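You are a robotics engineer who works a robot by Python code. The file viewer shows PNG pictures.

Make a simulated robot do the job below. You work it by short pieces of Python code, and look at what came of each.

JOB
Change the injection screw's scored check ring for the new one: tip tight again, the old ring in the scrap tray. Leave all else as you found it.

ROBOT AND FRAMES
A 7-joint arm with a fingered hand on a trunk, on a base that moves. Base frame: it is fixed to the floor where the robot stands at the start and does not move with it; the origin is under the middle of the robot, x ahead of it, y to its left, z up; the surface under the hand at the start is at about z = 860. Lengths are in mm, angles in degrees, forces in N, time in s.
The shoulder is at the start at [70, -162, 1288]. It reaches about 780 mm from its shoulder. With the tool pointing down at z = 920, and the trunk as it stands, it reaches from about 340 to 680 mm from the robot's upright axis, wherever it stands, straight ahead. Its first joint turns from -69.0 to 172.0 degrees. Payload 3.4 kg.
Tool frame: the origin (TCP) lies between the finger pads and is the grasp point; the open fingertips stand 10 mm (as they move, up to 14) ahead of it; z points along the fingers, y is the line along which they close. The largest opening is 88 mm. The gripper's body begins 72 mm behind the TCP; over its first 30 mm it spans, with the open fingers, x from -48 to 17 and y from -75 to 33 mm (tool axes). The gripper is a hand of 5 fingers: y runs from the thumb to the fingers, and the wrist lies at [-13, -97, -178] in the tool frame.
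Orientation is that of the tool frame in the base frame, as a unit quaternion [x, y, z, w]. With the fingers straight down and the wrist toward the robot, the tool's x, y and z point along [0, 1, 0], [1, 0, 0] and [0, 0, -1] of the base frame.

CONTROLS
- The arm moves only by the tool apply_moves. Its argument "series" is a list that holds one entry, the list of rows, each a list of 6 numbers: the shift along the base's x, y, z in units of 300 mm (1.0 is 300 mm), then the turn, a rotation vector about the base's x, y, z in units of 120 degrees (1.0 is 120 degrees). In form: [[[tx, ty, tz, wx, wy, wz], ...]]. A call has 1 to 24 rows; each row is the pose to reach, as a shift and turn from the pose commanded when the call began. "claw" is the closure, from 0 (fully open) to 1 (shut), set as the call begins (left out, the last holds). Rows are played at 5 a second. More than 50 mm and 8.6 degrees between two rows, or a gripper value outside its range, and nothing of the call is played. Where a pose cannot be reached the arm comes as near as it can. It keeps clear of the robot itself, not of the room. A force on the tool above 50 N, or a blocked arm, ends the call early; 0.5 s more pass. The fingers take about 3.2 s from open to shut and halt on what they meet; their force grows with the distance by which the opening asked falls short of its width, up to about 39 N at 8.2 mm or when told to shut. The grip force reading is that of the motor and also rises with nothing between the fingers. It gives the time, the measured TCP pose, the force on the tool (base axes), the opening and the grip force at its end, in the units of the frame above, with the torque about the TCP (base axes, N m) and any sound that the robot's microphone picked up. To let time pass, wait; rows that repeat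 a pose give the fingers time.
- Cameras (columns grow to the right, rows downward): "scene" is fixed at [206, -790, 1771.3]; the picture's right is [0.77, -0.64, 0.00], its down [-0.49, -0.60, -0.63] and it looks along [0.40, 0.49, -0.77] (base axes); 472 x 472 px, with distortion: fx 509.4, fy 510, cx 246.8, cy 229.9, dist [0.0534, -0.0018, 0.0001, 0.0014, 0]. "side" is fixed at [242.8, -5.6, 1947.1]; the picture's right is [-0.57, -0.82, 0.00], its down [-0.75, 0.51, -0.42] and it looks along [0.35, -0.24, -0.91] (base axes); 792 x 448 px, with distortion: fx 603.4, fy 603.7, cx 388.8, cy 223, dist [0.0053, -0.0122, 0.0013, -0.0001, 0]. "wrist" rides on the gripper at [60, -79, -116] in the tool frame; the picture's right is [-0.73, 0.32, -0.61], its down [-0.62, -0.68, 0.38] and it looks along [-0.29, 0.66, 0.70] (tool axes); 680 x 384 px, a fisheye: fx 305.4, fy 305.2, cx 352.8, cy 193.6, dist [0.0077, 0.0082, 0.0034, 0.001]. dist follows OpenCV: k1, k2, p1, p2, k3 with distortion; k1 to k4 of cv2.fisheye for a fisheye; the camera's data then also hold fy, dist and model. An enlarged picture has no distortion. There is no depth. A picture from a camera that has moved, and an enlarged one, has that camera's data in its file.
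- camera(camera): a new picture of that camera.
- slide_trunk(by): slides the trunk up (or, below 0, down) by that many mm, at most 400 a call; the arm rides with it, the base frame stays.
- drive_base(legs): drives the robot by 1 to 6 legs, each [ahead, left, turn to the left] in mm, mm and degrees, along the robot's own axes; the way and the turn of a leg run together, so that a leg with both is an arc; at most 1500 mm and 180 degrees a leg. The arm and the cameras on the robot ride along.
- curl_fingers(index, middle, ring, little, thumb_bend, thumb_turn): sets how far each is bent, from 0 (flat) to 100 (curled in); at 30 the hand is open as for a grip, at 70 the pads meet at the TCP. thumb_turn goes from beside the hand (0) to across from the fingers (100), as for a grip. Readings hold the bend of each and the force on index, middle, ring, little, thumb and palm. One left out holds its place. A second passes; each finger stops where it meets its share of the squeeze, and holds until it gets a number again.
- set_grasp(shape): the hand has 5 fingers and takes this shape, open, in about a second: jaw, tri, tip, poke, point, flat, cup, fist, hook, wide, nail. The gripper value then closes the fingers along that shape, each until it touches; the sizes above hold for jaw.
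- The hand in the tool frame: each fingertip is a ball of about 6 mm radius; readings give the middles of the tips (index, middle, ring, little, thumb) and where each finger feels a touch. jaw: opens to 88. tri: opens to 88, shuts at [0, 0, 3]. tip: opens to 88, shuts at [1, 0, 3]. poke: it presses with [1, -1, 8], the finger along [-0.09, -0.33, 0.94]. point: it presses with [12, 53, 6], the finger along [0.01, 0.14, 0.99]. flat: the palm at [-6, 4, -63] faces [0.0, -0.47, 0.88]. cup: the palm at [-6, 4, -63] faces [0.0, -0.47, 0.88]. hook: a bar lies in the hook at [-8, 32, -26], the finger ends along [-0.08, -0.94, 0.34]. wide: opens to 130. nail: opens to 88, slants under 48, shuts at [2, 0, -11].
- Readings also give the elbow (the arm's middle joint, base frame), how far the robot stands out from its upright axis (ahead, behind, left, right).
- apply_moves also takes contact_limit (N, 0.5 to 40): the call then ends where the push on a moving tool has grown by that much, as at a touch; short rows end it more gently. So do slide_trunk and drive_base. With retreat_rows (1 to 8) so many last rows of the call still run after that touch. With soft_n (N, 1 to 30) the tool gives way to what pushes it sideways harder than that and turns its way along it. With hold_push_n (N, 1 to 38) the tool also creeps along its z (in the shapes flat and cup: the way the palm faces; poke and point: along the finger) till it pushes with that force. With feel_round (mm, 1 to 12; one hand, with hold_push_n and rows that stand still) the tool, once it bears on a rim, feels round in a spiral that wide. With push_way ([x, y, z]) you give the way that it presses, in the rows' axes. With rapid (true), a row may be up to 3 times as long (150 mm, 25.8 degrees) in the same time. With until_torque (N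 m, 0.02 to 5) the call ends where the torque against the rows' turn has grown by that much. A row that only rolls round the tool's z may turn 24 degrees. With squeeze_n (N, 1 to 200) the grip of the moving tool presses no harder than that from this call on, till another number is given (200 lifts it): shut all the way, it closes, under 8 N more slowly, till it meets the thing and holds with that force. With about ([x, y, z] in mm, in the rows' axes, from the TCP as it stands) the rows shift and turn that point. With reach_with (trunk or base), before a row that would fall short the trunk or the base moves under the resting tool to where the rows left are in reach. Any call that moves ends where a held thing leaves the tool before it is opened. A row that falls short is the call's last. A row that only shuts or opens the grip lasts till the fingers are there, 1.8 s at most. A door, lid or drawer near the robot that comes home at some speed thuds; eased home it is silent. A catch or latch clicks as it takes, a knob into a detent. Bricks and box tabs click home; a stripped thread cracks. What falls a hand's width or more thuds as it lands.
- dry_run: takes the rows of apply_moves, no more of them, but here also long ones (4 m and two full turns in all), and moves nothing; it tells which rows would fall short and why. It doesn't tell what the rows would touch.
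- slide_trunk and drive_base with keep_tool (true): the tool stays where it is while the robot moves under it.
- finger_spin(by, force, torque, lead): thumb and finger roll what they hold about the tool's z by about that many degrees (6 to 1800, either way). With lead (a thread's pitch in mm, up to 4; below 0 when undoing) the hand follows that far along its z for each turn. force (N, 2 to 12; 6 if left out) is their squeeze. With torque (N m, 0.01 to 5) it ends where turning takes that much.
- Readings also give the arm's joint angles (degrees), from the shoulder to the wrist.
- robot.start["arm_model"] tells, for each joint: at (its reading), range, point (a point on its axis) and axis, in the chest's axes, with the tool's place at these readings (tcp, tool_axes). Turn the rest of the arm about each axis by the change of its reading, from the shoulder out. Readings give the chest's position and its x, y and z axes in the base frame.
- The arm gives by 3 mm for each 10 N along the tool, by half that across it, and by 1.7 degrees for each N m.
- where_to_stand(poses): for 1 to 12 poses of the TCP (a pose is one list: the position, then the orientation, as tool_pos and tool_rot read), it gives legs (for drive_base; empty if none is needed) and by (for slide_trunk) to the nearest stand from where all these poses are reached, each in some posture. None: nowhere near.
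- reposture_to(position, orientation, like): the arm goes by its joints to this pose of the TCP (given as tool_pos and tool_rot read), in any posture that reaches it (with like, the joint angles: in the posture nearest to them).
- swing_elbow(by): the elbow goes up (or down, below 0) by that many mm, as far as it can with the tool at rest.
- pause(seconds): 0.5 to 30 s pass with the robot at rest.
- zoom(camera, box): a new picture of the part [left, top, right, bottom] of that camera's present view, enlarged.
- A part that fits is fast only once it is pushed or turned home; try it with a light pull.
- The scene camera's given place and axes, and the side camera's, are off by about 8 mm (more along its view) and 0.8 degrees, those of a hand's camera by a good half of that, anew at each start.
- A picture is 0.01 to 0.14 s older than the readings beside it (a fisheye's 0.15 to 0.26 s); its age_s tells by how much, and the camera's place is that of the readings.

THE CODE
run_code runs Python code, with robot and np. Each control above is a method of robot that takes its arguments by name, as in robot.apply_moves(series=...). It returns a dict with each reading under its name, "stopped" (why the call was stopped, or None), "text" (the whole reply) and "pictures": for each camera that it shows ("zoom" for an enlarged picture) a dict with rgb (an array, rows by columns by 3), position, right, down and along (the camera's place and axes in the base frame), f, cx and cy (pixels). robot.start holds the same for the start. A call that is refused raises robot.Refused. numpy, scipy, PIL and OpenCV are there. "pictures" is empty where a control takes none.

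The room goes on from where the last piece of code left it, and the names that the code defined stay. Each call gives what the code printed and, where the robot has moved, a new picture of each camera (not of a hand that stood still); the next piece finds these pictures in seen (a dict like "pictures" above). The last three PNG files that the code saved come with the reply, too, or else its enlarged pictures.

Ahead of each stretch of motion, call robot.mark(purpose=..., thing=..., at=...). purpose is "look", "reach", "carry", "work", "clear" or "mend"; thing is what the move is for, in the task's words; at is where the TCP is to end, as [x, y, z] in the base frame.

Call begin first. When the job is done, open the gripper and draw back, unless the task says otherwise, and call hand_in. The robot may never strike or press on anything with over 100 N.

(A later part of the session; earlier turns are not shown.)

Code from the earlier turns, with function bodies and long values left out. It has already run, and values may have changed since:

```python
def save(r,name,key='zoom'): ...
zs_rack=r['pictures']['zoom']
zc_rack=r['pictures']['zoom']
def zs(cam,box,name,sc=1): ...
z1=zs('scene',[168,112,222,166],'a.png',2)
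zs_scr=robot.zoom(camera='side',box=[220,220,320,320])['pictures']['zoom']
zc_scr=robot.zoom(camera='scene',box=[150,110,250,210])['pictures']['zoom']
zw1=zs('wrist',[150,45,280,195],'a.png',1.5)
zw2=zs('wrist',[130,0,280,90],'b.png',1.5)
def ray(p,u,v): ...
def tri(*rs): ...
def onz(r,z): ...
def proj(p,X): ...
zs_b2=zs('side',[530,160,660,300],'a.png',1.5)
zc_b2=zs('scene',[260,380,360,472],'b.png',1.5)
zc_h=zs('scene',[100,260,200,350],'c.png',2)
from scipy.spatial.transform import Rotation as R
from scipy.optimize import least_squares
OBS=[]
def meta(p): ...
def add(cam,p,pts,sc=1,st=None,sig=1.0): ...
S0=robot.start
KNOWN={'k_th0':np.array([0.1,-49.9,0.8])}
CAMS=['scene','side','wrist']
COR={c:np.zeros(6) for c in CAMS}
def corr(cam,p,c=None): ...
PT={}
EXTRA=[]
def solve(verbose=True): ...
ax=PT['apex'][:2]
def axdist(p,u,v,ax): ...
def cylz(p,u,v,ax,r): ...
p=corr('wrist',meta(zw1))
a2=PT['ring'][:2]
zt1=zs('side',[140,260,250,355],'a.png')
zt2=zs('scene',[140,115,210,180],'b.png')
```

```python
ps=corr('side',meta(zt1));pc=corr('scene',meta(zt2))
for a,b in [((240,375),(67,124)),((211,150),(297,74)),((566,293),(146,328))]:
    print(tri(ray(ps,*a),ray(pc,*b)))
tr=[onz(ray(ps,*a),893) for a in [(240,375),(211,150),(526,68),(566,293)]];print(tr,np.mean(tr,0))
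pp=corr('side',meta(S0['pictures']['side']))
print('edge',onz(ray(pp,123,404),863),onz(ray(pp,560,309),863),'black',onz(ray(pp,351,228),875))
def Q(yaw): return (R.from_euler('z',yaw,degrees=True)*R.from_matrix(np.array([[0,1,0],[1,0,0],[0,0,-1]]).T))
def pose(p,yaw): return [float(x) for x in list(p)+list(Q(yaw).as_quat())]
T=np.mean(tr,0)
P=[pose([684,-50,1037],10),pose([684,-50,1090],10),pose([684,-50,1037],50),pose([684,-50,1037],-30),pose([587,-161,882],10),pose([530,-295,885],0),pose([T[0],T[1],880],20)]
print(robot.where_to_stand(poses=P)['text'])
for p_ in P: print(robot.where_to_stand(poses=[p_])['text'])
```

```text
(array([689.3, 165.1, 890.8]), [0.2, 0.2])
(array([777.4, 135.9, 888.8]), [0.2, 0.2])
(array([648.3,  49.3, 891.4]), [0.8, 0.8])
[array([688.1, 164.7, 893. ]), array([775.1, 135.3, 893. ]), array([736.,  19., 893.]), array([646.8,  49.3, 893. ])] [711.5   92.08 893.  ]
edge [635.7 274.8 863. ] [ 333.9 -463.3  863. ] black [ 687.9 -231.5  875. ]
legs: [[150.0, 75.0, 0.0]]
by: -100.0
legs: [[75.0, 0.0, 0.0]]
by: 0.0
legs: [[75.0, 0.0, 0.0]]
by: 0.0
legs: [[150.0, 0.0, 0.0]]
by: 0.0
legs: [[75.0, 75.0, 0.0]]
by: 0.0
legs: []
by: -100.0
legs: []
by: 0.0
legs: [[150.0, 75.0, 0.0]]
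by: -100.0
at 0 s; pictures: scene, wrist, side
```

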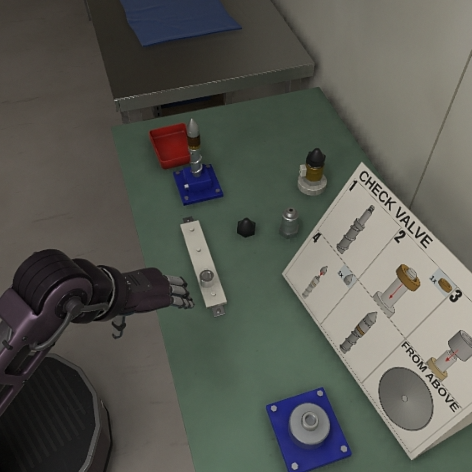

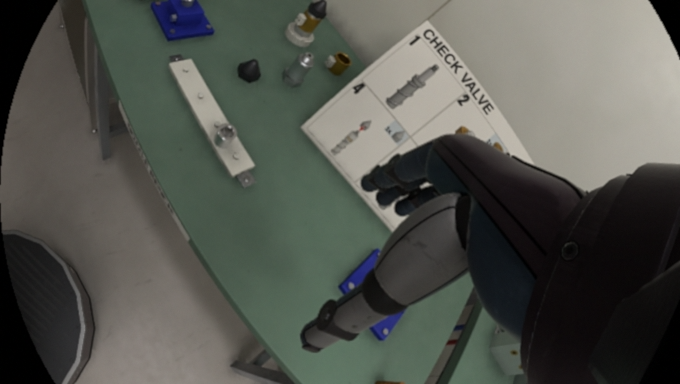

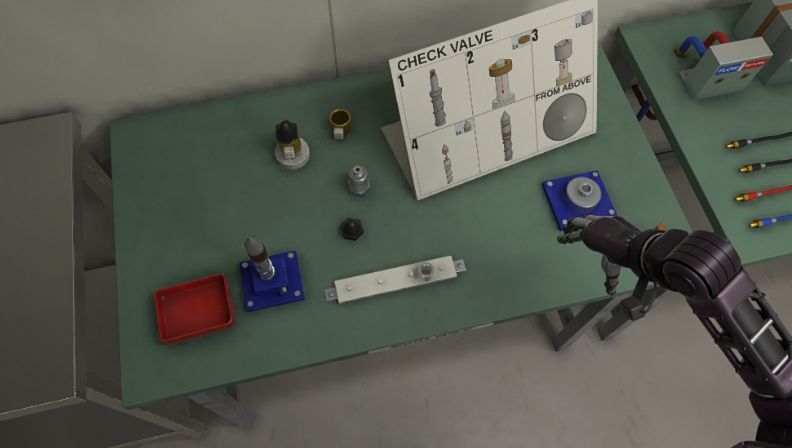

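```python
AM=S0['arm_model'];q0=np.array(AM['at']);PTS=np.array(AM['point']);AX=np.array(AM['axis']);RNG=np.array(AM['range'])
def fk(q):
    Rm=np.eye(3);t=np.zeros(3);el=None
    for i in range(7):
        if i==3: el=Rm@PTS[3]+t
        Ri=R.from_rotvec(AX[i]/np.linalg.norm(AX[i])*np.radians(q[i]-q0[i])).as_matrix()
        t=t+Rm@(PTS[i]-Ri@PTS[i]);Rm=Rm@Ri
    return Rm@np.array(AM['tcp'])+t,Rm@np.array(AM['tool_axes']).T,el
def ik(p,rot,chest,qi=None):
    qi=q0 if qi is None else qi
    def f(q):
        t,M,el=fk(q);m=np.minimum(q-RNG[:,0],RNG[:,1]-q)
        return np.r_[t+chest-p,np.degrees((R.from_matrix(M)*rot.inv()).as_rotvec())*3,0.02*np.maximum(0,35-m),0.001*(q-qi)]
    s=least_squares(f,np.clip(qi,RNG[:,0]+1,RNG[:,1]-1),bounds=(RNG[:,0],RNG[:,1]))
    return s.x,np.linalg.norm(s.fun[:6]),np.minimum(s.x-RNG[:,0],RNG[:,1]-s.x).min(),fk(s.x)[2]+chest
for ch in [(150,75,1188),(170,130,1228),(170,130,1288),(190,180,1240)]:
    print(ch)
    for n,p_,y in [('scr',[684,-50,1037],0),('scr',[684,-50,1100],0),('scr',[684,-50,1037],60),('scr',[684,-50,1037],-45),('p1',[587,-161,882],0),('ring',[530,-295,885],-20),('tray',[711,92,880],10)]:
        q,e,m,el=ik(np.array(p_),Q(y),np.array(ch));print(' ',n,y,q.round(),round(e,1),round(m),el.round())
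```

```text
(150, 75, 1188)
  scr 0 [-53. 144.  45. 112.  69. -49.  84.] 0.0 3 [ 442. -249. 1329.]
  scr 0 [-46. 143.  48. 109.  82. -52.  73.] 0.0 4 [ 421. -251. 1356.]
  scr 60 [ 106.   49. -109.   94.  114.  -48.  -23.] 0.0 33 [ 438. -298. 1243.]
  scr -45 [-64. 147.  61. 107.  73. -81. 118.] 17.3 0 [ 472. -231. 1296.]
  p1 0 [-61. 128.  19. 126.  18. -43. 113.] 0.0 5 [ 406. -321. 1260.]
  ring -20 [-37.  77.  16. 126.  35. -59.  65.] 0.0 18 [ 206. -387. 1125.]
  tray 10 [-66. 147.  40. 113.  35. -28. 107.] 117.8 0 [ 475. -236. 1278.]
(170, 130, 1228)
  scr 0 [-53. 135.  37. 117.  59. -45.  86.] 0.0 12 [ 440. -233. 1349.]
  scr 0 [-45. 134.  41. 116.  73. -49.  74.] 0.0 13 [ 417. -239. 1373.]
  scr 60 [-59. 130.  41.  97. 136. -34. -45.] 0.0 7 [ 434. -254. 1319.]
  scr -45 [-59. 147.  45. 112.  71. -74. 124.] 0.0 0 [ 483. -179. 1349.]
  p1 0 [ 23.  76. -52. 121.  31. -49.  60.] 0.0 23 [ 293. -323. 1148.]
  ring -20 [-38.  62.  22. 116.  38. -54.  42.] 0.0 27 [ 177. -306. 1105.]
  tray 10 [-66. 147.  32. 113.  25. -26. 115.] 104.0 0 [ 494. -184. 1315.]
(170, 130, 1288)
  scr 0 [-61. 138.  34. 115.  45. -42.  98.] 0.0 5 [ 464. -222. 1383.]
  scr 0 [-53. 135.  37. 117.  59. -45.  85.] 0.0 12 [ 438. -234. 1410.]
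  scr 60 [-66. 133.  37.  95. 142. -25. -54.] 0.0 0 [ 452. -244. 1358.]
  scr -45 [-66. 147.  42. 112.  62. -69. 130.] 8.4 0 [ 495. -181. 1379.]
  p1 0 [  4.  64. -34. 112.  26. -48.  50.] 0.0 32 [ 274. -299. 1141.]
  ring -20 [-31.  58.  10. 107.  31. -46.  42.] 0.0 35 [ 184. -294. 1138.]
  tray 10 [-66. 147.  26. 113.  15. -24. 125.] 148.0 0 [ 494. -186. 1374.]
(190, 180, 1240)
  scr 0 [-48. 127.  29. 120.  55. -41.  82.] 0.0 18 [ 425. -216. 1354.]
  scr 0 [-41. 124.  34. 119.  71. -47.  68.] 0.0 23 [ 401. -224. 1368.]
  scr 60 [-56. 123.  36.  98. 138. -36. -53.] 0.0 10 [ 424. -229. 1322.]
  scr -45 [-51. 146.  29. 117.  68. -63. 127.] 0.0 1 [ 479. -142. 1388.]
  p1 0 [-17.  70.  -6. 116.  39. -47.  38.] 0.0 28 [ 254. -267. 1127.]
  ring -20 [-37.  54.  31. 107.  47. -52.  22.] 0.0 29 [ 176. -236. 1089.]
  tray 10 [-66. 147.  26. 113.  19. -26. 121.] 80.2 0 [ 514. -136. 1325.]
at 0 s; pictures: none, as the robot has not moved
```

```python
def follow(q,chest,p,yaw,n=25):
    t0,M0,_=fk(q);t0=t0+chest;r0=R.from_matrix(M0);dv=(Q(yaw)*r0.inv()).as_rotvec()
    for k in range(1,n+1):
        pt=t0+(np.array(p)-t0)*k/n;rt=R.from_rotvec(dv*k/n)*r0
        for it in range(4):
            def e(q):
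                t,M,_=fk(q);return np.r_[pt-t-chest,(rt*R.from_matrix(M).inv()).as_rotvec()*200]
            e0=e(q);J=np.array([(e0-e(q+np.eye(7)[i]*.01))/.01 for i in range(7)]).T
            Ji=J.T@np.linalg.inv(J@J.T+0.01*np.eye(6));mid=RNG.mean(1);h=(RNG[:,1]-RNG[:,0])/2
            q=np.clip(q+Ji@e0-(np.eye(7)-Ji@J)@(((q-mid)/h)**3)*1.5,RNG[:,0],RNG[:,1])
    return q,np.linalg.norm(e(q)),np.minimum(q-RNG[:,0],RNG[:,1]-q).min(),fk(q)[2]+chest
for ch in [(120,60,1288),(150,75,1288),(150,100,1288),(150,75,1188)]:
    print(ch);q=q0.copy()
    for n,p_,y in [('scr',[684,-50,1110],10),('scr',[684,-50,1037],10),('scr',[684,-50,1037],70),('scr',[684,-50,1037],-25),('p1',[587,-161,882],10),('tray',[711,92,880],25),('ring',[530,-295,885],0)]:
        q,e,m,el=follow(q,np.array(ch),p_,y,12);print(' ',n,y,q.round(),round(e,1),round(m),el.round())
```

```text
(120, 60, 1288)
  scr 10 [-59. 147.  44. 103.  71. -39.  72.] 1.3 0 [ 432. -250. 1411.]
  scr 10 [-66. 147.  42. 101.  55. -36.  85.] 28.9 0 [ 445. -251. 1379.]
  scr 70 [-66. 145.  49.  81. 146. -34. -60.] 95.4 0 [ 440. -260. 1379.]
  scr -25 [-53. 147.   6. 118. 164.  41.  -2.] 145.7 0 [ 416. -264. 1422.]
  p1 10 [-66. 147.   8. 109. 164.  37. -26.] 115.0 0 [ 441. -263. 1369.]
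  tray 25 [-66. 147.  22.  95. 164.  34. -42.] 317.9 0 [ 443. -258. 1372.]
  ring 0 [-66. 126.   2. 106. 152.  31. -28.] 60.0 0 [ 367. -349. 1337.]
(150, 75, 1288)
  scr 10 [-56. 142.  43. 111.  66. -41.  76.] 0.0 5 [ 445. -257. 1414.]
  scr 10 [-66. 144.  41. 109.  49. -38.  89.] 5.3 0 [ 468. -250. 1375.]
  scr 70 [-62. 147.  20.  88.  17.  28.  80.] 46.6 0 [ 467. -244. 1389.]
  scr -25 [-66. 147.  46. 109.  57. -64. 119.] 48.0 0 [ 475. -234. 1380.]
  p1 10 [-66. 137.  14. 114. -12. -38. 136.] 122.2 0 [ 442. -290. 1357.]
  tray 25 [-66. 147.  38.  98.  18. -34. 117.] 291.2 0 [ 475. -237. 1377.]
  ring 0 [-66. 108.  11. 109. -16. -25. 122.] 52.7 0 [ 323. -376. 1304.]
(150, 100, 1288)
  scr 10 [-55. 139.  41. 111.  67. -39.  72.] 0.0 8 [ 433. -249. 1411.]
  scr 10 [-66. 140.  39. 109.  50. -36.  85.] 0.0 0 [ 457. -242. 1371.]
  scr 70 [-62. 147.  18.  86.  17.  31.  78.] 33.2 0 [ 466. -219. 1389.]
  scr -25 [-66. 147.  42. 109.  56. -60. 117.] 21.3 0 [ 475. -211. 1379.]
  p1 10 [-66. 132.  14. 112. -14. -34. 134.] 116.9 0 [ 425. -284. 1349.]
  tray 25 [-66. 147.  36.  97.  15. -31. 119.] 272.8 0 [ 475. -213. 1377.]
  ring 0 [-66. 104.  12. 104. -16. -19. 119.] 45.9 0 [ 306. -356. 1297.]
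(150, 75, 1188)
  scr 10 [-45. 141.  48. 108.  88. -47.  58.] 0.0 6 [ 413. -261. 1354.]
  scr 10 [-52. 143.  42. 111.  72. -41.  72.] 0.0 4 [ 435. -256. 1331.]
  scr 70 [-66. 135.  60.  89. 132. -47. -44.] 15.0 0 [ 443. -283. 1272.]
  scr -25 [-55. 147.  47. 110.  73. -65. 107.] 24.3 0 [ 453. -234. 1329.]
  p1 10 [-64. 120.  25. 124.  22. -36.  94.] 0.0 2 [ 380. -344. 1240.]
  tray 25 [-66. 147.  46.  99.  43. -33.  93.] 191.1 0 [ 475. -234. 1280.]
  ring 0 [-10. 102. -30. 121.  30. -25.  74.] 0.0 23 [ 254. -388. 1237.]
at 0 s; pictures: none, as the robot has not moved
```

```python
for ch in [(120,60,1288),(150,75,1288),(150,110,1288),(150,110,1228)]:
    print(ch)
    for n,p_,y in [('scr',[684,-50,1110],10),('scr',[684,-50,1037],10),('scr',[684,-50,1037],25),('scr',[684,-50,1037],90),('scr',[684,-50,1037],-25),('p1',[587,-161,882],10),('tray',[711,92,880],25),('ring',[530,-295,885],0)]:
        q,e,m,el=ik(np.array(p_),Q(y),np.array(ch),np.array([50,50,-50,100,70,-60,20.]));print(' ',n,y,q.round(),round(e,1),round(m),el.round())
```

```text
(120, 60, 1288)
  scr 10 [ 108.   40. -116.  103.   66.  -52.   64.] 0.0 29 [ 434. -279. 1356.]
  scr 10 [  96.   40. -114.  101.   54.  -50.   69.] 0.0 31 [ 444. -277. 1305.]
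  scr 25 [  88.   44. -102.   98.   63.  -46.   42.] 0.0 35 [ 432. -293. 1275.]
  scr 90 [  90.   34. -106.   64.  134.  -60.  -75.] 0.0 21 [ 462. -247. 1279.]
  scr -25 [ 104.   27. -126.   99.   59.  -66.  110.] 0.0 15 [ 472. -216. 1344.]
  p1 10 [ 35.  59. -66. 106.  28. -46.  51.] 0.0 35 [ 304. -350. 1147.]
  tray 25 [ 57.  13. -79.  64.  38. -46.  37.] 0.0 35 [ 451. -141. 1125.]
  ring 0 [ 11.  76. -47. 106.  31. -32.  54.] 0.0 38 [ 227. -394. 1201.]
(150, 75, 1288)
  scr 10 [ 110.   46. -117.  111.   64.  -54.   67.] 0.0 27 [ 445. -287. 1356.]
  scr 10 [  97.   45. -115.  109.   51.  -52.   72.] 0.0 29 [ 456. -285. 1306.]
  scr 25 [  90.   49. -105.  106.   59.  -47.   46.] 0.0 34 [ 442. -300. 1281.]
  scr 90 [  92.   40. -109.   76.  133.  -56.  -72.] 0.0 25 [ 473. -263. 1288.]
  scr -25 [ 106.   31. -127.  108.   56.  -69.  114.] 0.0 12 [ 491. -223. 1349.]
  p1 10 [ 24.  62. -56. 111.  27. -46.  49.] 0.0 33 [ 301. -347. 1146.]
  tray 25 [ 60.  20. -89.  76.  36. -46.  49.] 0.0 35 [ 481. -162. 1139.]
  ring 0 [ 11.  83. -54. 108.  21. -26.  66.] 0.0 36 [ 248. -387. 1232.]
(150, 110, 1288)
  scr 10 [ 109.   52. -116.  111.   65.  -53.   61.] 0.0 28 [ 425. -274. 1347.]
  scr 10 [  96.   51. -113.  109.   52.  -50.   66.] 0.0 31 [ 435. -272. 1301.]
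  scr 25 [ 86.  55. -99. 106.  63. -46.  37.] 0.0 35 [ 421. -285. 1270.]
  scr 90 [  92.   44. -109.   73.  134.  -60.  -77.] 0.0 21 [ 463. -242. 1287.]
  scr -25 [ 105.   38. -125.  109.   53.  -69.  109.] 0.0 12 [ 474. -221. 1338.]
  p1 10 [ 17.  64. -46. 108.  33. -42.  40.] 0.0 36 [ 282. -318. 1149.]
  tray 25 [ 57.  25. -84.  79.  37. -46.  44.] 0.0 35 [ 467. -154. 1132.]
  ring 0 [ 13.  85. -58. 102.  27. -19.  61.] 0.0 42 [ 247. -354. 1242.]
(150, 110, 1228)
  scr 10 [ 119.   51. -117.  110.   76.  -56.   55.] 0.0 25 [ 415. -271. 1323.]
  scr 10 [ 107.   52. -115.  111.   63.  -53.   62.] 0.0 28 [ 427. -274. 1279.]
  scr 25 [ 103.   54. -110.  107.   73.  -47.   37.] 0.0 34 [ 419. -284. 1264.]
  scr 90 [ 100.   44. -111.   76.  137.  -64.  -73.] 0.0 17 [ 458. -246. 1261.]
  scr -25 [ 115.   38. -127.  111.   62.  -69.  105.] 0.0 12 [ 460. -221. 1324.]
  p1 10 [ 28.  73. -54. 116.  39. -46.  45.] 0.0 28 [ 289. -336. 1136.]
  tray 25 [ 73.  28. -99.  88.  44. -46.  55.] 0.0 35 [ 493. -169. 1143.]
  ring 0 [ 36.  93. -74. 110.  41. -22.  52.] 0.0 34 [ 233. -358. 1225.]
at 0 s; pictures: none, as the robot has not moved
```

```python
def brief(r,keys=('stopped','time_s','tool_pos','wrist_force','wrist_torque','grip_width','grip_force','finger forces','fingertips','joint angles','elbow')):
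    global ST
    ST=r
    print({k:(np.round(r[k],2).tolist() if isinstance(r[k],(list,np.ndarray)) else r[k]) for k in keys if k in r})
    rv=(R.from_quat(r['tool_rot'])*Q(0).inv()).as_euler('xyz',degrees=True);print('tilt/yaw',rv)
robot.mark(purpose='reach',thing='screw tip',at=[460,-359,1131])
r=robot.drive_base(legs=[[120,70,0]]);print(r['text']);ST=r
def rows_to(way,st=None,step=45,astep=8):
    st=st or ST
    p0=np.array(st['tool_pos'],float);r0=R.from_quat(st['tool_rot']);rows=[];pp,rp=p0,r0
    for p,rt in way:
        p=np.array(p,float);rt=Q(rt) if np.isscalar(rt) else rt;dv=(rt*rp.inv()).as_rotvec()
        n=max(1,int(np.ceil(np.linalg.norm(p-pp)/step)),int(np.ceil(np.degrees(np.linalg.norm(dv))/astep)))
        for k in range(1,n+1):
            rows.append([float(x) for x in np.r_[(pp+(p-pp)*k/n-p0)/300,np.degrees((R.from_rotvec(dv*k/n)*rp*r0.inv()).as_rotvec())/120]])
        pp,rp=p,rt
    return rows
rw=rows_to([([684,-50,1105],30),([684,-50,1037],30),([684,-50,1080],30),([587,-161,1000],20),([587,-161,882],20),([587,-161,1000],20),([684,-50,1080],30),([684,-50,1015],30),([684,-50,1080],30),([711,92,1050],30),([711,92,880],30),([600,60,1080],30),([530,-295,885],10)],step=1000,astep=100)
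print(robot.dry_run(series=[rw])['text'])
```

```text
time_s: 1.8
tool_pos: [462.0, -359.3, 1130.6]
tool_rot: [0.707, 0.707, 0.001, 0.0]
wrist_force: [-0.6, 0.1, 0.0]
wrist_torque: [-0.01, 0.0, 0.0]
grip_width: 87.6
grip_force: 0.0
shape: jaw
bend: [30.0, 30.0, 30.0, 30.0, 30.0, 97.0]
finger forces: [0.0, 0.0, 0.0, 0.0, 0.0, 0.1]
fingertips: [[5.4, 49.2, 1.5], [-9.9, 50.1, 3.3], [-23.2, 50.2, 0.0], [-35.7, 47.5, -15.7], [0.1, -49.9, 0.8]]
joint angles: [-39.0, 64.0, 62.7, 122.2, 76.9, -81.0, 8.7]
elbow: [130.4, -380.4, 1193.3]
trunk travel left (down, up): [-775.0, 165.0]
robot x, y, heading: [118.7, 66.5, -0.0]
stands out: [405.0, 261.0, 261.0, 519.0]
chest position: [121.7, 65.6, 1289.8]
chest axes: [[1.0, 0.0001, -0.0005], [-0.0001, 1.0, 0.0019], [0.0005, -0.0019, 1.0]]
would fall short: row 2, 5, 6, 8, 10, 11, 12, 13 (row 2: joint 1, 2 at its end (1 is at the shoulder); short by 4.0 mm and 0.0 degrees; another posture of the arm reaches the last pose; with reach_with the robot looks for a place from which the rows are in reach)
fingertips at the last pose, as now bent (base frame): [[576.0, -281.0, 884.0], [580.0, -295.0, 883.0], [582.0, -308.0, 886.0], [582.0, -321.0, 902.0], [480.0, -303.0, 885.0]]
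at 2 s; pictures: scene, wrist, side
```

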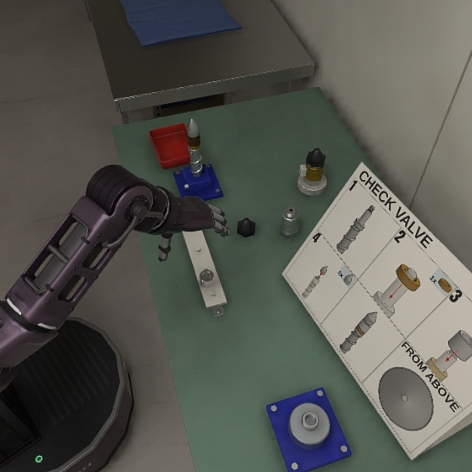

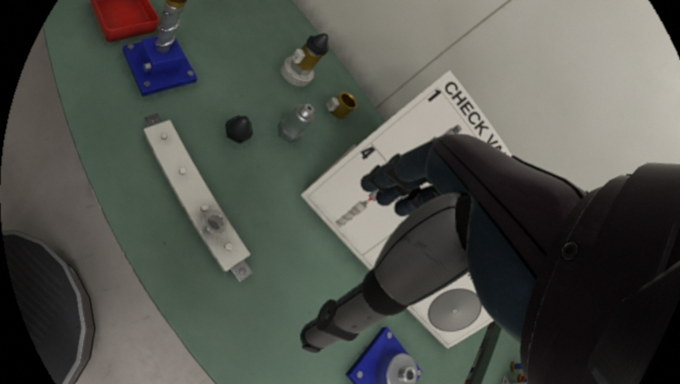

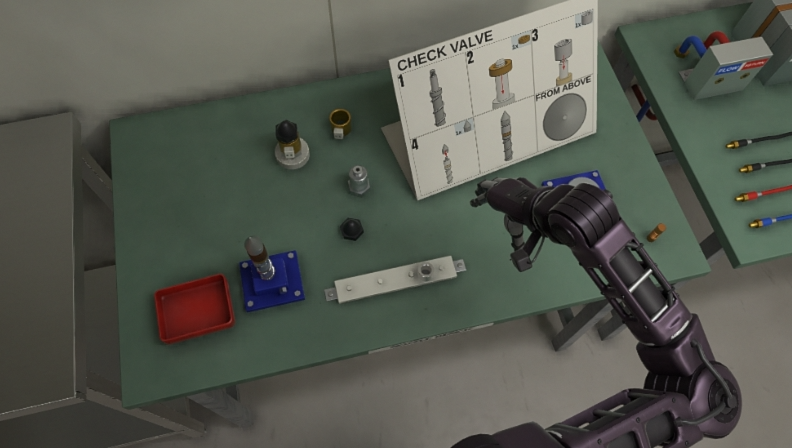

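```python
S1=ST
zw3=zs('wrist',[110,20,290,290],'a.png',1.5)
zs_h1=zs('side',[460,165,560,275],'b.png',1.5)
zc_h1=zs('scene',[145,180,240,270],'c.png',2)
for qi in ([50,50,-50,100,70,-60,20.],[40,45,-45,100,80,-60,0.]):
    for z in (1110,1037):
        def f(q):
            t,M,el=fk(q)
            return np.r_[t+np.array(ST['chest position'])-[684,-50,z],np.degrees((R.from_matrix(M)*Q(30).inv()).as_rotvec())*3,q[2]-qi[2]]
        s=least_squares(f,qi);print(s.x,s.cost,fk(s.x)[2]+ST['chest position'])
        print([ (fk(q0+(s.x-q0)*k)[0]+ST['chest position']).round() for k in (.25,.5,.75,.9)])
```

```text
1.78 times; it has an f, cx and cy of its own 544.4 713.6 453.0
4.07 times; it has an f, cx and cy of its own 2453.4 -96.9 235.7
4.98 times; it has an f, cx and cy of its own 2535.8 505.8 260.3
[ 62.88  39.54 -50.    99.13  60.36 -78.19  17.17] 1.7315061322576511e-25 [ 424.78 -272.96 1191.86]
[array([ 512., -312., 1081.]), array([ 580., -224., 1060.]), array([ 640., -125., 1075.]), array([ 668.,  -74., 1094.])]
[ 53.34  38.66 -50.    97.13  53.98 -70.63  14.72] 9.971106484254432e-22 [ 407.39 -269.14 1152.99]
[array([ 510., -318., 1068.]), array([ 575., -235., 1027.]), array([ 637., -132., 1021.]), array([ 666.,  -78., 1029.])]
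[ 59.95  37.44 -45.    99.13  58.12 -81.3   15.28] 1.348734555843466e-24 [ 425.03 -264.93 1178.92]
[array([ 508., -317., 1080.]), array([ 576., -233., 1056.]), array([ 639., -132., 1071.]), array([ 668.,  -78., 1092.])]
[ 50.46  36.57 -45.    97.13  52.01 -73.5   12.45] 1.19027210769474e-25 [ 405.42 -261.1  1140.4 ]
[array([ 506., -324., 1067.]), array([ 570., -243., 1024.]), array([ 634., -140., 1017.]), array([ 666.,  -82., 1027.])]
at 2 s; pictures: a.png, b.png, c.png
```

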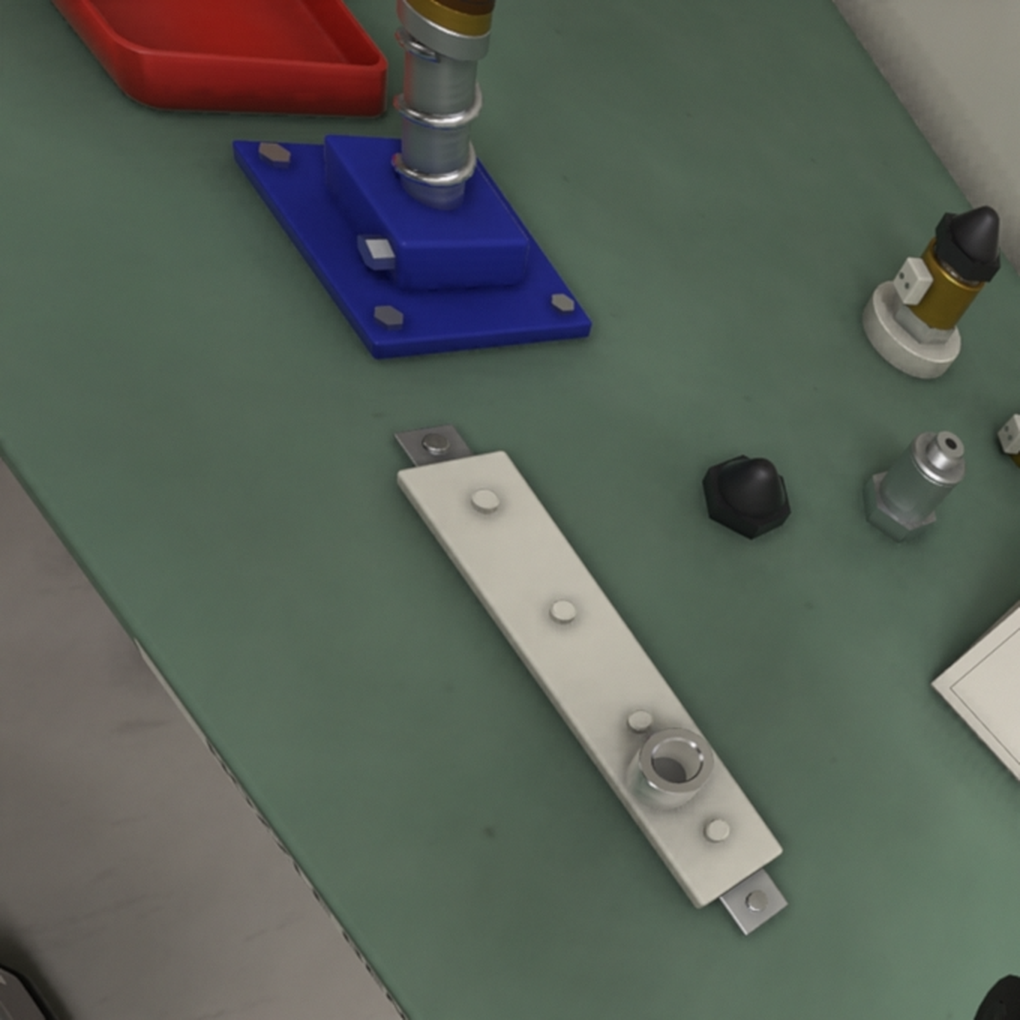

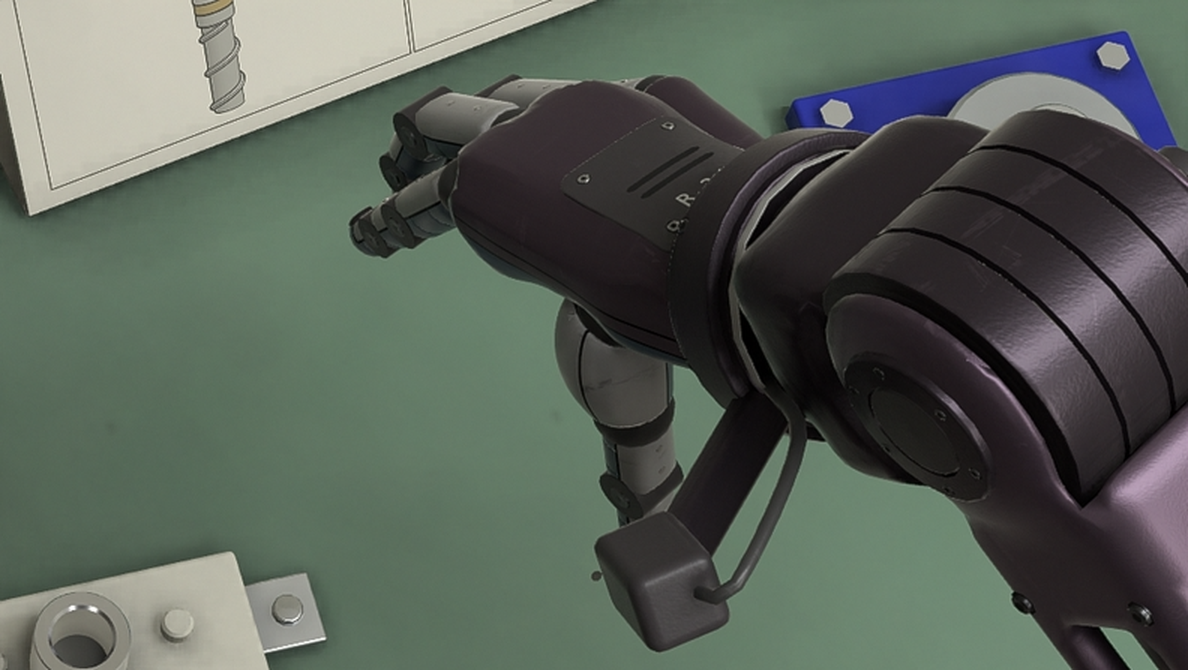

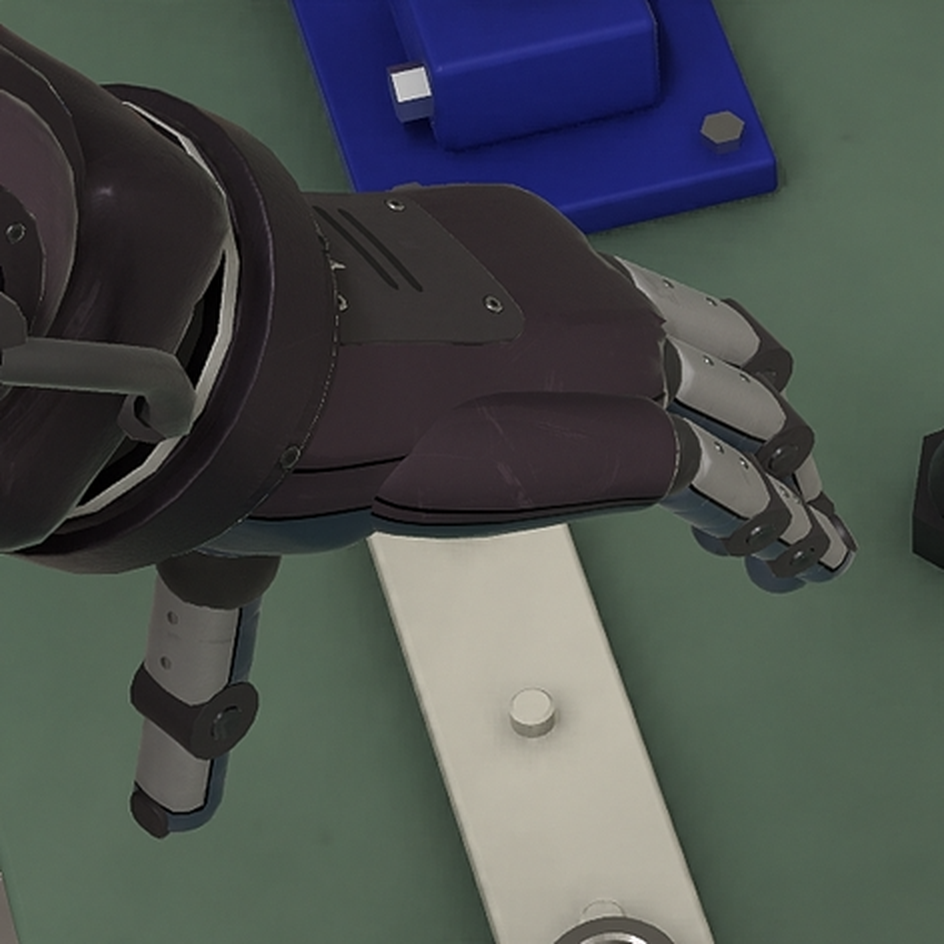

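```python
add('wrist',zw3,dict(b4=(275,151),b3=(389,314),b2=(563,300),r0=(435,441),p1=(485,499),p2=(563,610),p3=(640,720),p4=(717,830),r1=(757,901),ring=(676,761)),1.5)
add('side',zs_h1,dict(h1=(584,179),h2=(668,126)),1.5,S1)
add('scene',zc_h1,dict(h1=(395,204),h2=(492,303)),2,S1)
add('scene',zc_h1,dict(b2=(722,127),p2=(532,707)),2)
add('side',zs_h1,dict(c1=(835,111),c2=(1113,53),r1=(288,608),p4=(177,622),ring=(81,634)),1.5)
add('scene',zc_h1,dict(k_th0=(175,803)),2,S1,7)
solve()
print(proj(corr('side',meta(zs_h1)),zw3['position'])*1.5,proj(corr('side',meta(zs_h1)),corr('wrist',meta(zw3))['position'])*1.5)
A=PT['apex'].copy()
robot.mark(purpose='reach',thing='screw tip',at=[float(A[0]),float(A[1]),1125])
r=robot.reposture_to(position=[float(A[0]),float(A[1]),1125.],orientation=[float(x) for x in Q(30).as_quat()],like=[75,43,-65,100,68,-68,20]);brief(r)
r=robot.set_grasp(shape='tip');brief(r)
```

```text
cost 20.718706360609296 184
{'scene': array([ 7.35, -0.2 , -5.78, -0.21,  0.53, -0.55]), 'side': array([-2.22, -2.46, -7.36,  0.14,  0.23, -0.06]), 'wrist': array([-0.36, -2.1 , -7.6 ,  0.21, -0.34,  0.17])}
apex [ 689.52  -43.8  1065.08] [1.45 1.57 2.27]
b1 [742.39 -16.95 870.87] [1.6  1.7  2.63]
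b2 [710.15 -99.25 870.89] [1.51 1.58 2.63]
b3 [636.79 -70.69 870.88] [1.44 1.58 2.63]
b4 [668.86  11.85 870.86] [1.5  1.69 2.63]
c1 [ 546.1  -615.98  874.2 ] [1.42 1.53 2.68]
c2 [ 510.01 -708.14  874.21] [1.43 1.64 2.68]
c3 [ 427.27 -675.74  874.21] [1.34 1.59 2.68]
c4 [ 463.46 -583.7   874.21] [1.33 1.5  2.68]
cc [ 486.88 -645.71  913.93] [1.38 1.52 2.67]
h1 [  1.92   3.88 -97.68] [1.28 1.15 1.96]
h2 [-22.45   3.71 -97.48] [1.27 1.15 1.96]
p1 [ 591.06 -156.98  870.28] [1.37 1.5  2.41]
p2 [ 569.09 -213.15  870.3 ] [1.34 1.46 2.41]
p3 [ 547.32 -269.29  870.29] [1.33 1.44 2.41]
p4 [ 525.22 -325.88  870.29] [1.3  1.42 2.41]
r0 [ 604.35 -122.41  861.55] [1.4  1.54 2.46]
r1 [ 511.59 -360.63  861.56] [1.3  1.42 2.46]
ring [ 533.13 -293.14  890.25] [1.3  1.41 2.37]
[633.74 561.35] [636.68 574.  ]
{'stopped': None, 'time_s': 6.3, 'tool_pos': [690.0, -44.2, 1124.1], 'wrist_force': [0.2, -0.2, 1.0], 'wrist_torque': [-0.01, 0.02, 0.01], 'grip_width': 87.7, 'grip_force': 0.3, 'finger forces': [0.0, 0.0, 0.0, 0.0, 0.0, 0.0], 'fingertips': [[5.4, 49.2, 1.5], [-9.9, 50.1, 3.3], [-23.2, 50.2, 0.0], [-35.7, 47.5, -15.7], [0.1, -49.9, 0.8]], 'joint angles': [74.3, 42.1, -64.0, 97.3, 67.0, -71.6, 21.3], 'elbow': [429.3, -281.3, 1234.9]}
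tilt/yaw [ 0.31 -0.08 30.  ]
{'stopped': None, 'time_s': 7.2, 'tool_pos': [689.6, -43.0, 1124.9], 'wrist_force': [-0.1, 0.1, -0.1], 'wrist_torque': [0.0, 0.02, 0.0], 'grip_width': 87.9, 'grip_force': 0.1, 'finger forces': [0.0, 0.1, 0.0, 0.0, 0.0, 0.0], 'fingertips': [[1.1, 49.0, 1.6], [-7.0, -2.9, -35.2], [-20.7, -5.7, -41.4], [-31.1, -7.9, -46.6], [0.1, -49.9, 0.8]], 'joint angles': [74.3, 42.0, -64.0, 97.2, 67.0, -71.6, 21.3], 'elbow': [431.7, -277.4, 1232.5]}
tilt/yaw [ 0.31 -0.08 30.  ]
at 7 s; pictures: scene, wrist, side
```

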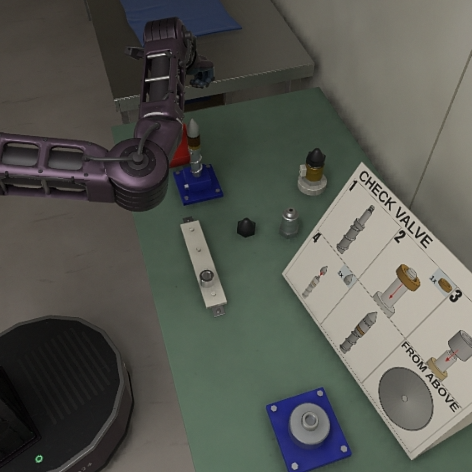

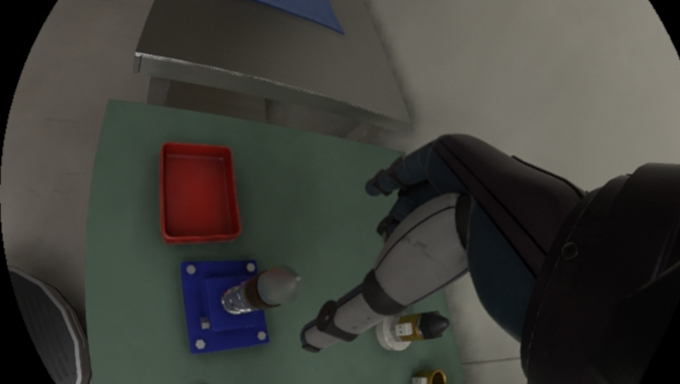

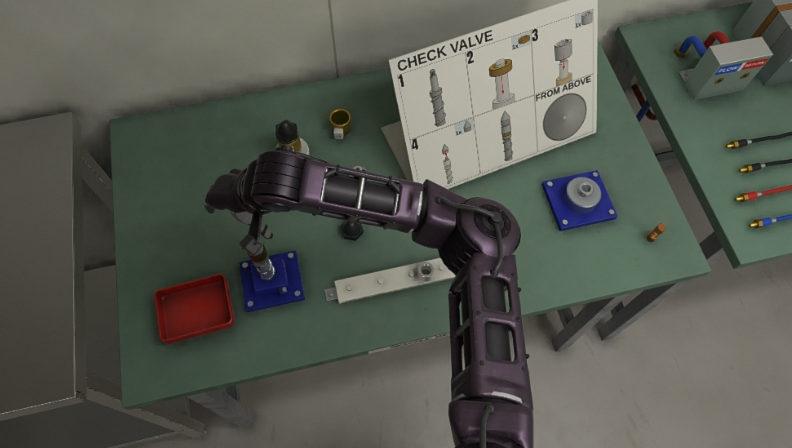

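```python
S2=ST;print(ST['bend'])
zw4=zs('wrist',[175,240,340,365],'a.png',1.5)
zc4=zs('scene',[160,45,240,150],'b.png',2)
zw5=zs('wrist',[280,150,460,365],'c.png',1.5)
```

```text
[31.0, 90.0, 92.0, 92.0, 33.0, 97.0]
3.18 times; it has an f, cx and cy of its own 970.7 721.1 -82.3
4.54 times; it has an f, cx and cy of its own 2314.6 448.3 833.6
2.76 times; it has an f, cx and cy of its own 843.7 281.4 126.2
at 7 s; pictures: a.png, b.png, c.png
```

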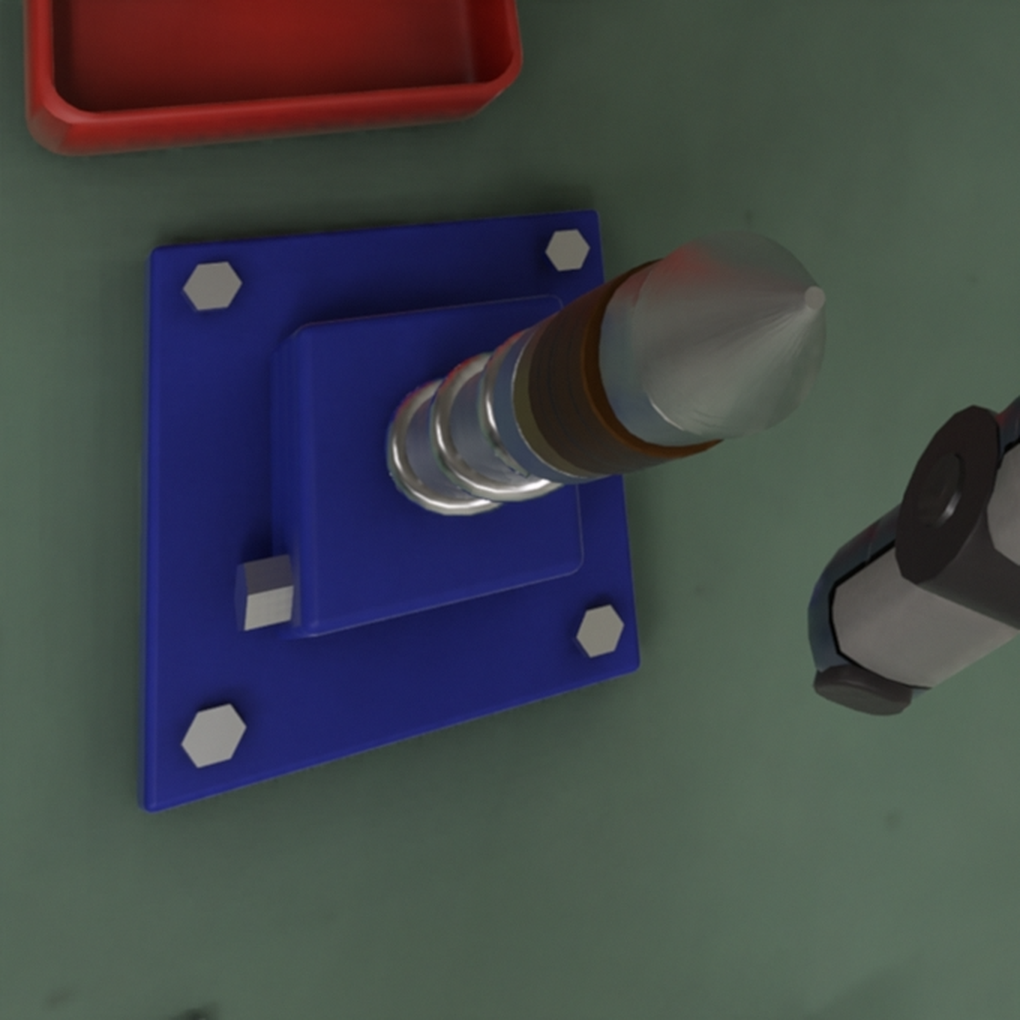

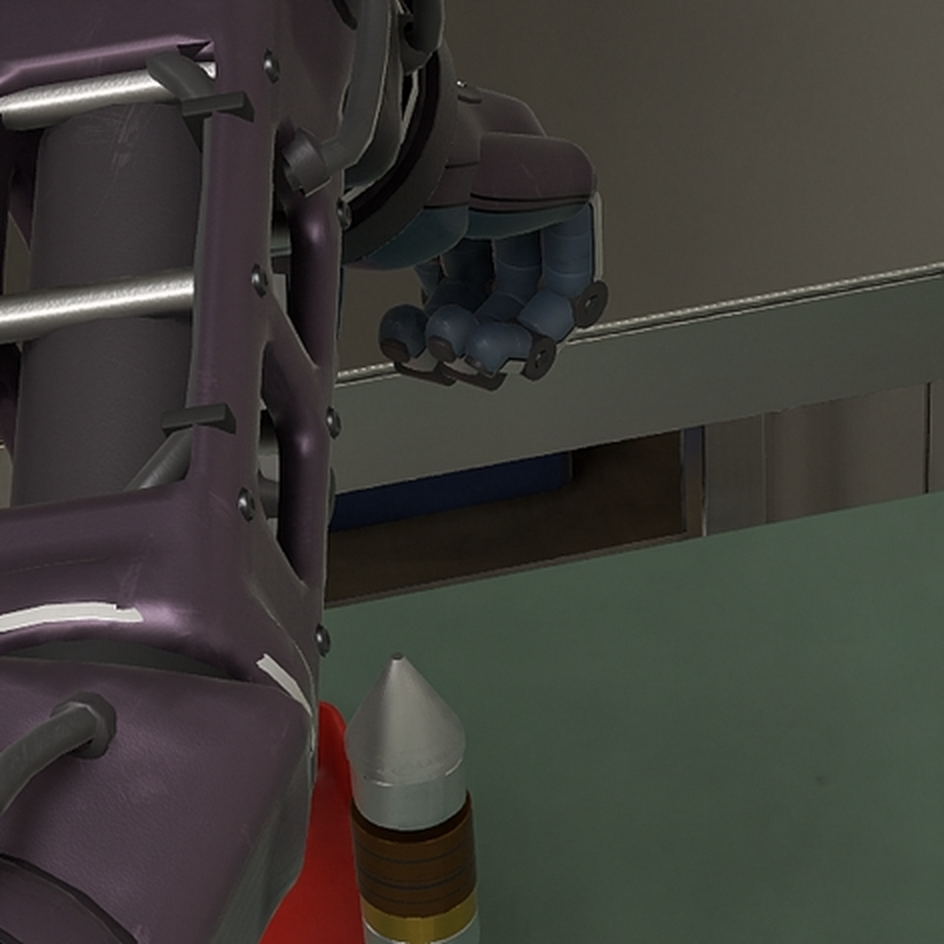

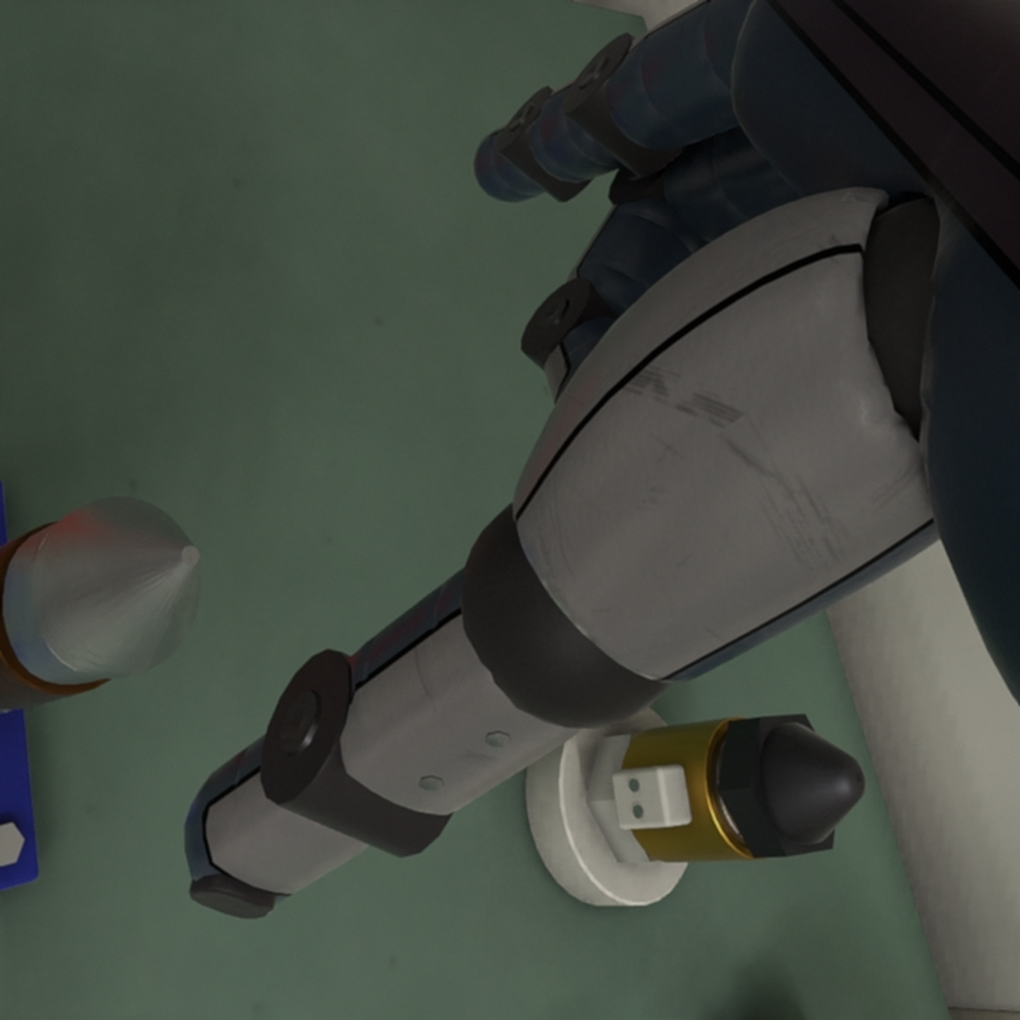

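```python
def rel(p,st):
    Rt=R.from_quat(st['tool_rot']);return Rt.inv().apply(np.array(p['position'])-st['tool_pos']),Rt.inv().apply(p['along'])*100,Rt.inv().apply(p['right'])*100
print(rel(zw1,S0),rel(zw3,S1),rel(zw4,S2),sep='\n');print(S2['tool_rot'],S2['tool_pos'])
add('wrist',zw4,dict(b4=(213,286),b3=(214,736),b2=(601,630),b1=(568,249),apex=(814,297)),1.5)
add('scene',zc4,dict(apex=(397,656)),2)
KNOWN['k_ix']=np.array([1.1,49,1.6]);KNOWN['k_mid']=np.array([-7,-2.9,-35.2]);KNOWN['k_rg']=np.array([-20.7,-5.7,-41.4])
def tw(st,X): return np.array(st['tool_pos'])+R.from_quat(st['tool_rot']).apply(X)
for n in ['k_ix','k_th0']: print(n,proj(corr('wrist',meta(zw5)),tw(S2,KNOWN[n]))*1.5,proj(meta(zw5),tw(S2,KNOWN[n]))*1.5)
for n in ['k_mid','k_rg']: print(n,proj(corr('scene',meta(zc4)),tw(S2,KNOWN[n]))*2)
solve()
for n in ['k_ix','k_th0']: print(n,proj(corr('wrist',meta(zw5)),tw(S2,KNOWN[n]))*1.5)
for n in ['k_mid','k_rg']: print(n,proj(corr('scene',meta(zc4)),tw(S2,KNOWN[n]))*2)
```

```text
(array([  59.56,  -77.24, -115.83]), array([-28.96,  65.68,  69.62]), array([-72.59,  32.35, -60.71]))
(array([  59.36,  -77.24, -116.13]), array([-28.85,  65.53,  69.8 ]), array([-72.56,  32.6 , -60.6 ]))
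(array([  59.3 ,  -79.24, -117.19]), array([-28.87,  65.78,  69.57]), array([-72.58,  32.34, -60.7 ]))
[0.5, 0.866, 0.002, -0.002] [689.6, -43.0, 1124.9]
k_ix [508.86 172.77] [502.07 153.07]
k_th0 [242.72 841.86] [217.4  855.09]
k_mid [389.44 329.56]
k_rg [438.98 326.49]
cost 28.083377632204336 196
{'scene': array([ 8.51,  0.99, -6.48, -0.16,  0.55, -0.57]), 'side': array([-1.11, -2.92, -4.63,  0.24,  0.33, -0.05]), 'wrist': array([ 1.85, -0.03, -7.05,  0.4 , -0.22,  0.21])}
apex [ 688.43  -48.01 1068.04] [1.09 0.89 2.08]
b1 [741.17 -21.15 874.72] [1.2  0.95 2.33]
b2 [ 709.07 -103.37  874.75] [1.18 0.93 2.32]
b3 [635.8  -75.1  874.74] [1.06 0.87 2.32]
b4 [667.9    7.25 874.72] [1.08 0.87 2.32]
c1 [ 545.83 -618.13  877.36] [1.29 1.27 2.46]
c2 [ 509.84 -710.01  877.36] [1.32 1.39 2.46]
c3 [ 427.39 -677.69  877.36] [1.19 1.32 2.46]
c4 [ 463.47 -585.95  877.35] [1.17 1.2  2.46]
cc [ 486.82 -647.75  916.79] [1.25 1.26 2.49]
h1 [ -0.37   4.11 -98.62] [1.05 0.93 1.89]
h2 [-24.69   3.95 -98.41] [1.06 0.95 1.89]
p1 [ 590.74 -160.68  873.48] [1.02 0.92 2.2 ]
p2 [ 568.83 -216.63  873.49] [1.01 0.93 2.19]
p3 [ 547.18 -272.53  873.49] [1.03 0.96 2.2 ]
p4 [ 525.13 -328.89  873.48] [1.03 0.97 2.19]
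r0 [ 603.97 -126.26  864.83] [1.03 0.92 2.23]
r1 [ 511.55 -363.49  864.84] [1.04 1.   2.23]
ring [ 533.04 -296.26  893.19] [1.01 0.95 2.19]
k_ix [491.57 163.26]
k_th0 [216.84 829.53]
k_mid [383.38 328.8 ]
k_rg [432.84 325.72]
at 7 s; pictures: none, as the robot has not moved
```

```python
r=robot.camera(camera='wrist');print(r.keys(),r['text']);print(meta(r['pictures']['wrist']))
print(meta(seen['wrist']));print(meta(zw4))
print(S2['text'])
t,M,el=fk(np.array(S2['joint angles']));CA=np.array(S2['chest axes']).T;print(CA@t+S2['chest position'])
```

```text
dict_keys(['stopped', 'text', 'taken', 'pictures']) taken
{'position': array([ 591.5,  -31.9, 1242.3]), 'right': array([ 0.64, -0.47,  0.6 ]), 'down': array([-0.28, -0.88, -0.39]), 'along': array([ 0.71,  0.08, -0.7 ]), 'f': 305.4, 'cx': 352.8, 'cy': 193.6, 'fy': 305.2, 'dist': array([0.01, 0.01, 0.  , 0.  ]), 'model': 'fisheye', 'age_s': 0.185}
{'position': array([ 591.5,  -31.9, 1242.3]), 'right': array([ 0.64, -0.47,  0.6 ]), 'down': array([-0.28, -0.88, -0.39]), 'along': array([ 0.71,  0.08, -0.7 ]), 'f': 305.4, 'cx': 352.8, 'cy': 193.6, 'fy': 305.2, 'dist': array([0.01, 0.01, 0.  , 0.  ]), 'model': 'fisheye', 'age_s': 0.185}
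{'position': array([ 591.5,  -31.9, 1242.3]), 'right': array([ 0.64, -0.47,  0.6 ]), 'down': array([-0.28, -0.88, -0.39]), 'along': array([ 0.71,  0.08, -0.7 ]), 'f': 970.7, 'cx': 721.1, 'cy': -82.3, 'age_s': 0.185}
time_s: 7.2
tool_pos: [689.6, -43.0, 1124.9]
tool_rot: [0.5, 0.866, 0.002, -0.002]
wrist_force: [-0.1, 0.1, -0.1]
wrist_torque: [0.0, 0.02, 0.0]
grip_width: 87.9
grip_force: 0.1
shape: tip
bend: [31.0, 90.0, 92.0, 92.0, 33.0, 97.0]
finger forces: [0.0, 0.1, 0.0, 0.0, 0.0, 0.0]
fingertips: [[1.1, 49.0, 1.6], [-7.0, -2.9, -35.2], [-20.7, -5.7, -41.4], [-31.1, -7.9, -46.6], [0.1, -49.9, 0.8]]
joint angles: [74.3, 42.0, -64.0, 97.2, 67.0, -71.6, 21.3]
elbow: [431.7, -277.4, 1232.5]
trunk travel left (down, up): [-775.0, 165.0]
robot x, y, heading: [118.8, 66.5, -0.0]
stands out: [621.0, 261.0, 261.0, 426.0]
chest position: [120.8, 67.4, 1288.4]
chest axes: [[1.0, -0.0001, -0.001], [0.0001, 1.0, 0.0017], [0.001, -0.0017, 1.0]]
[ 689.17  -40.41 1124.25]
at 7 s; pictures: none, as the robot has not moved
```

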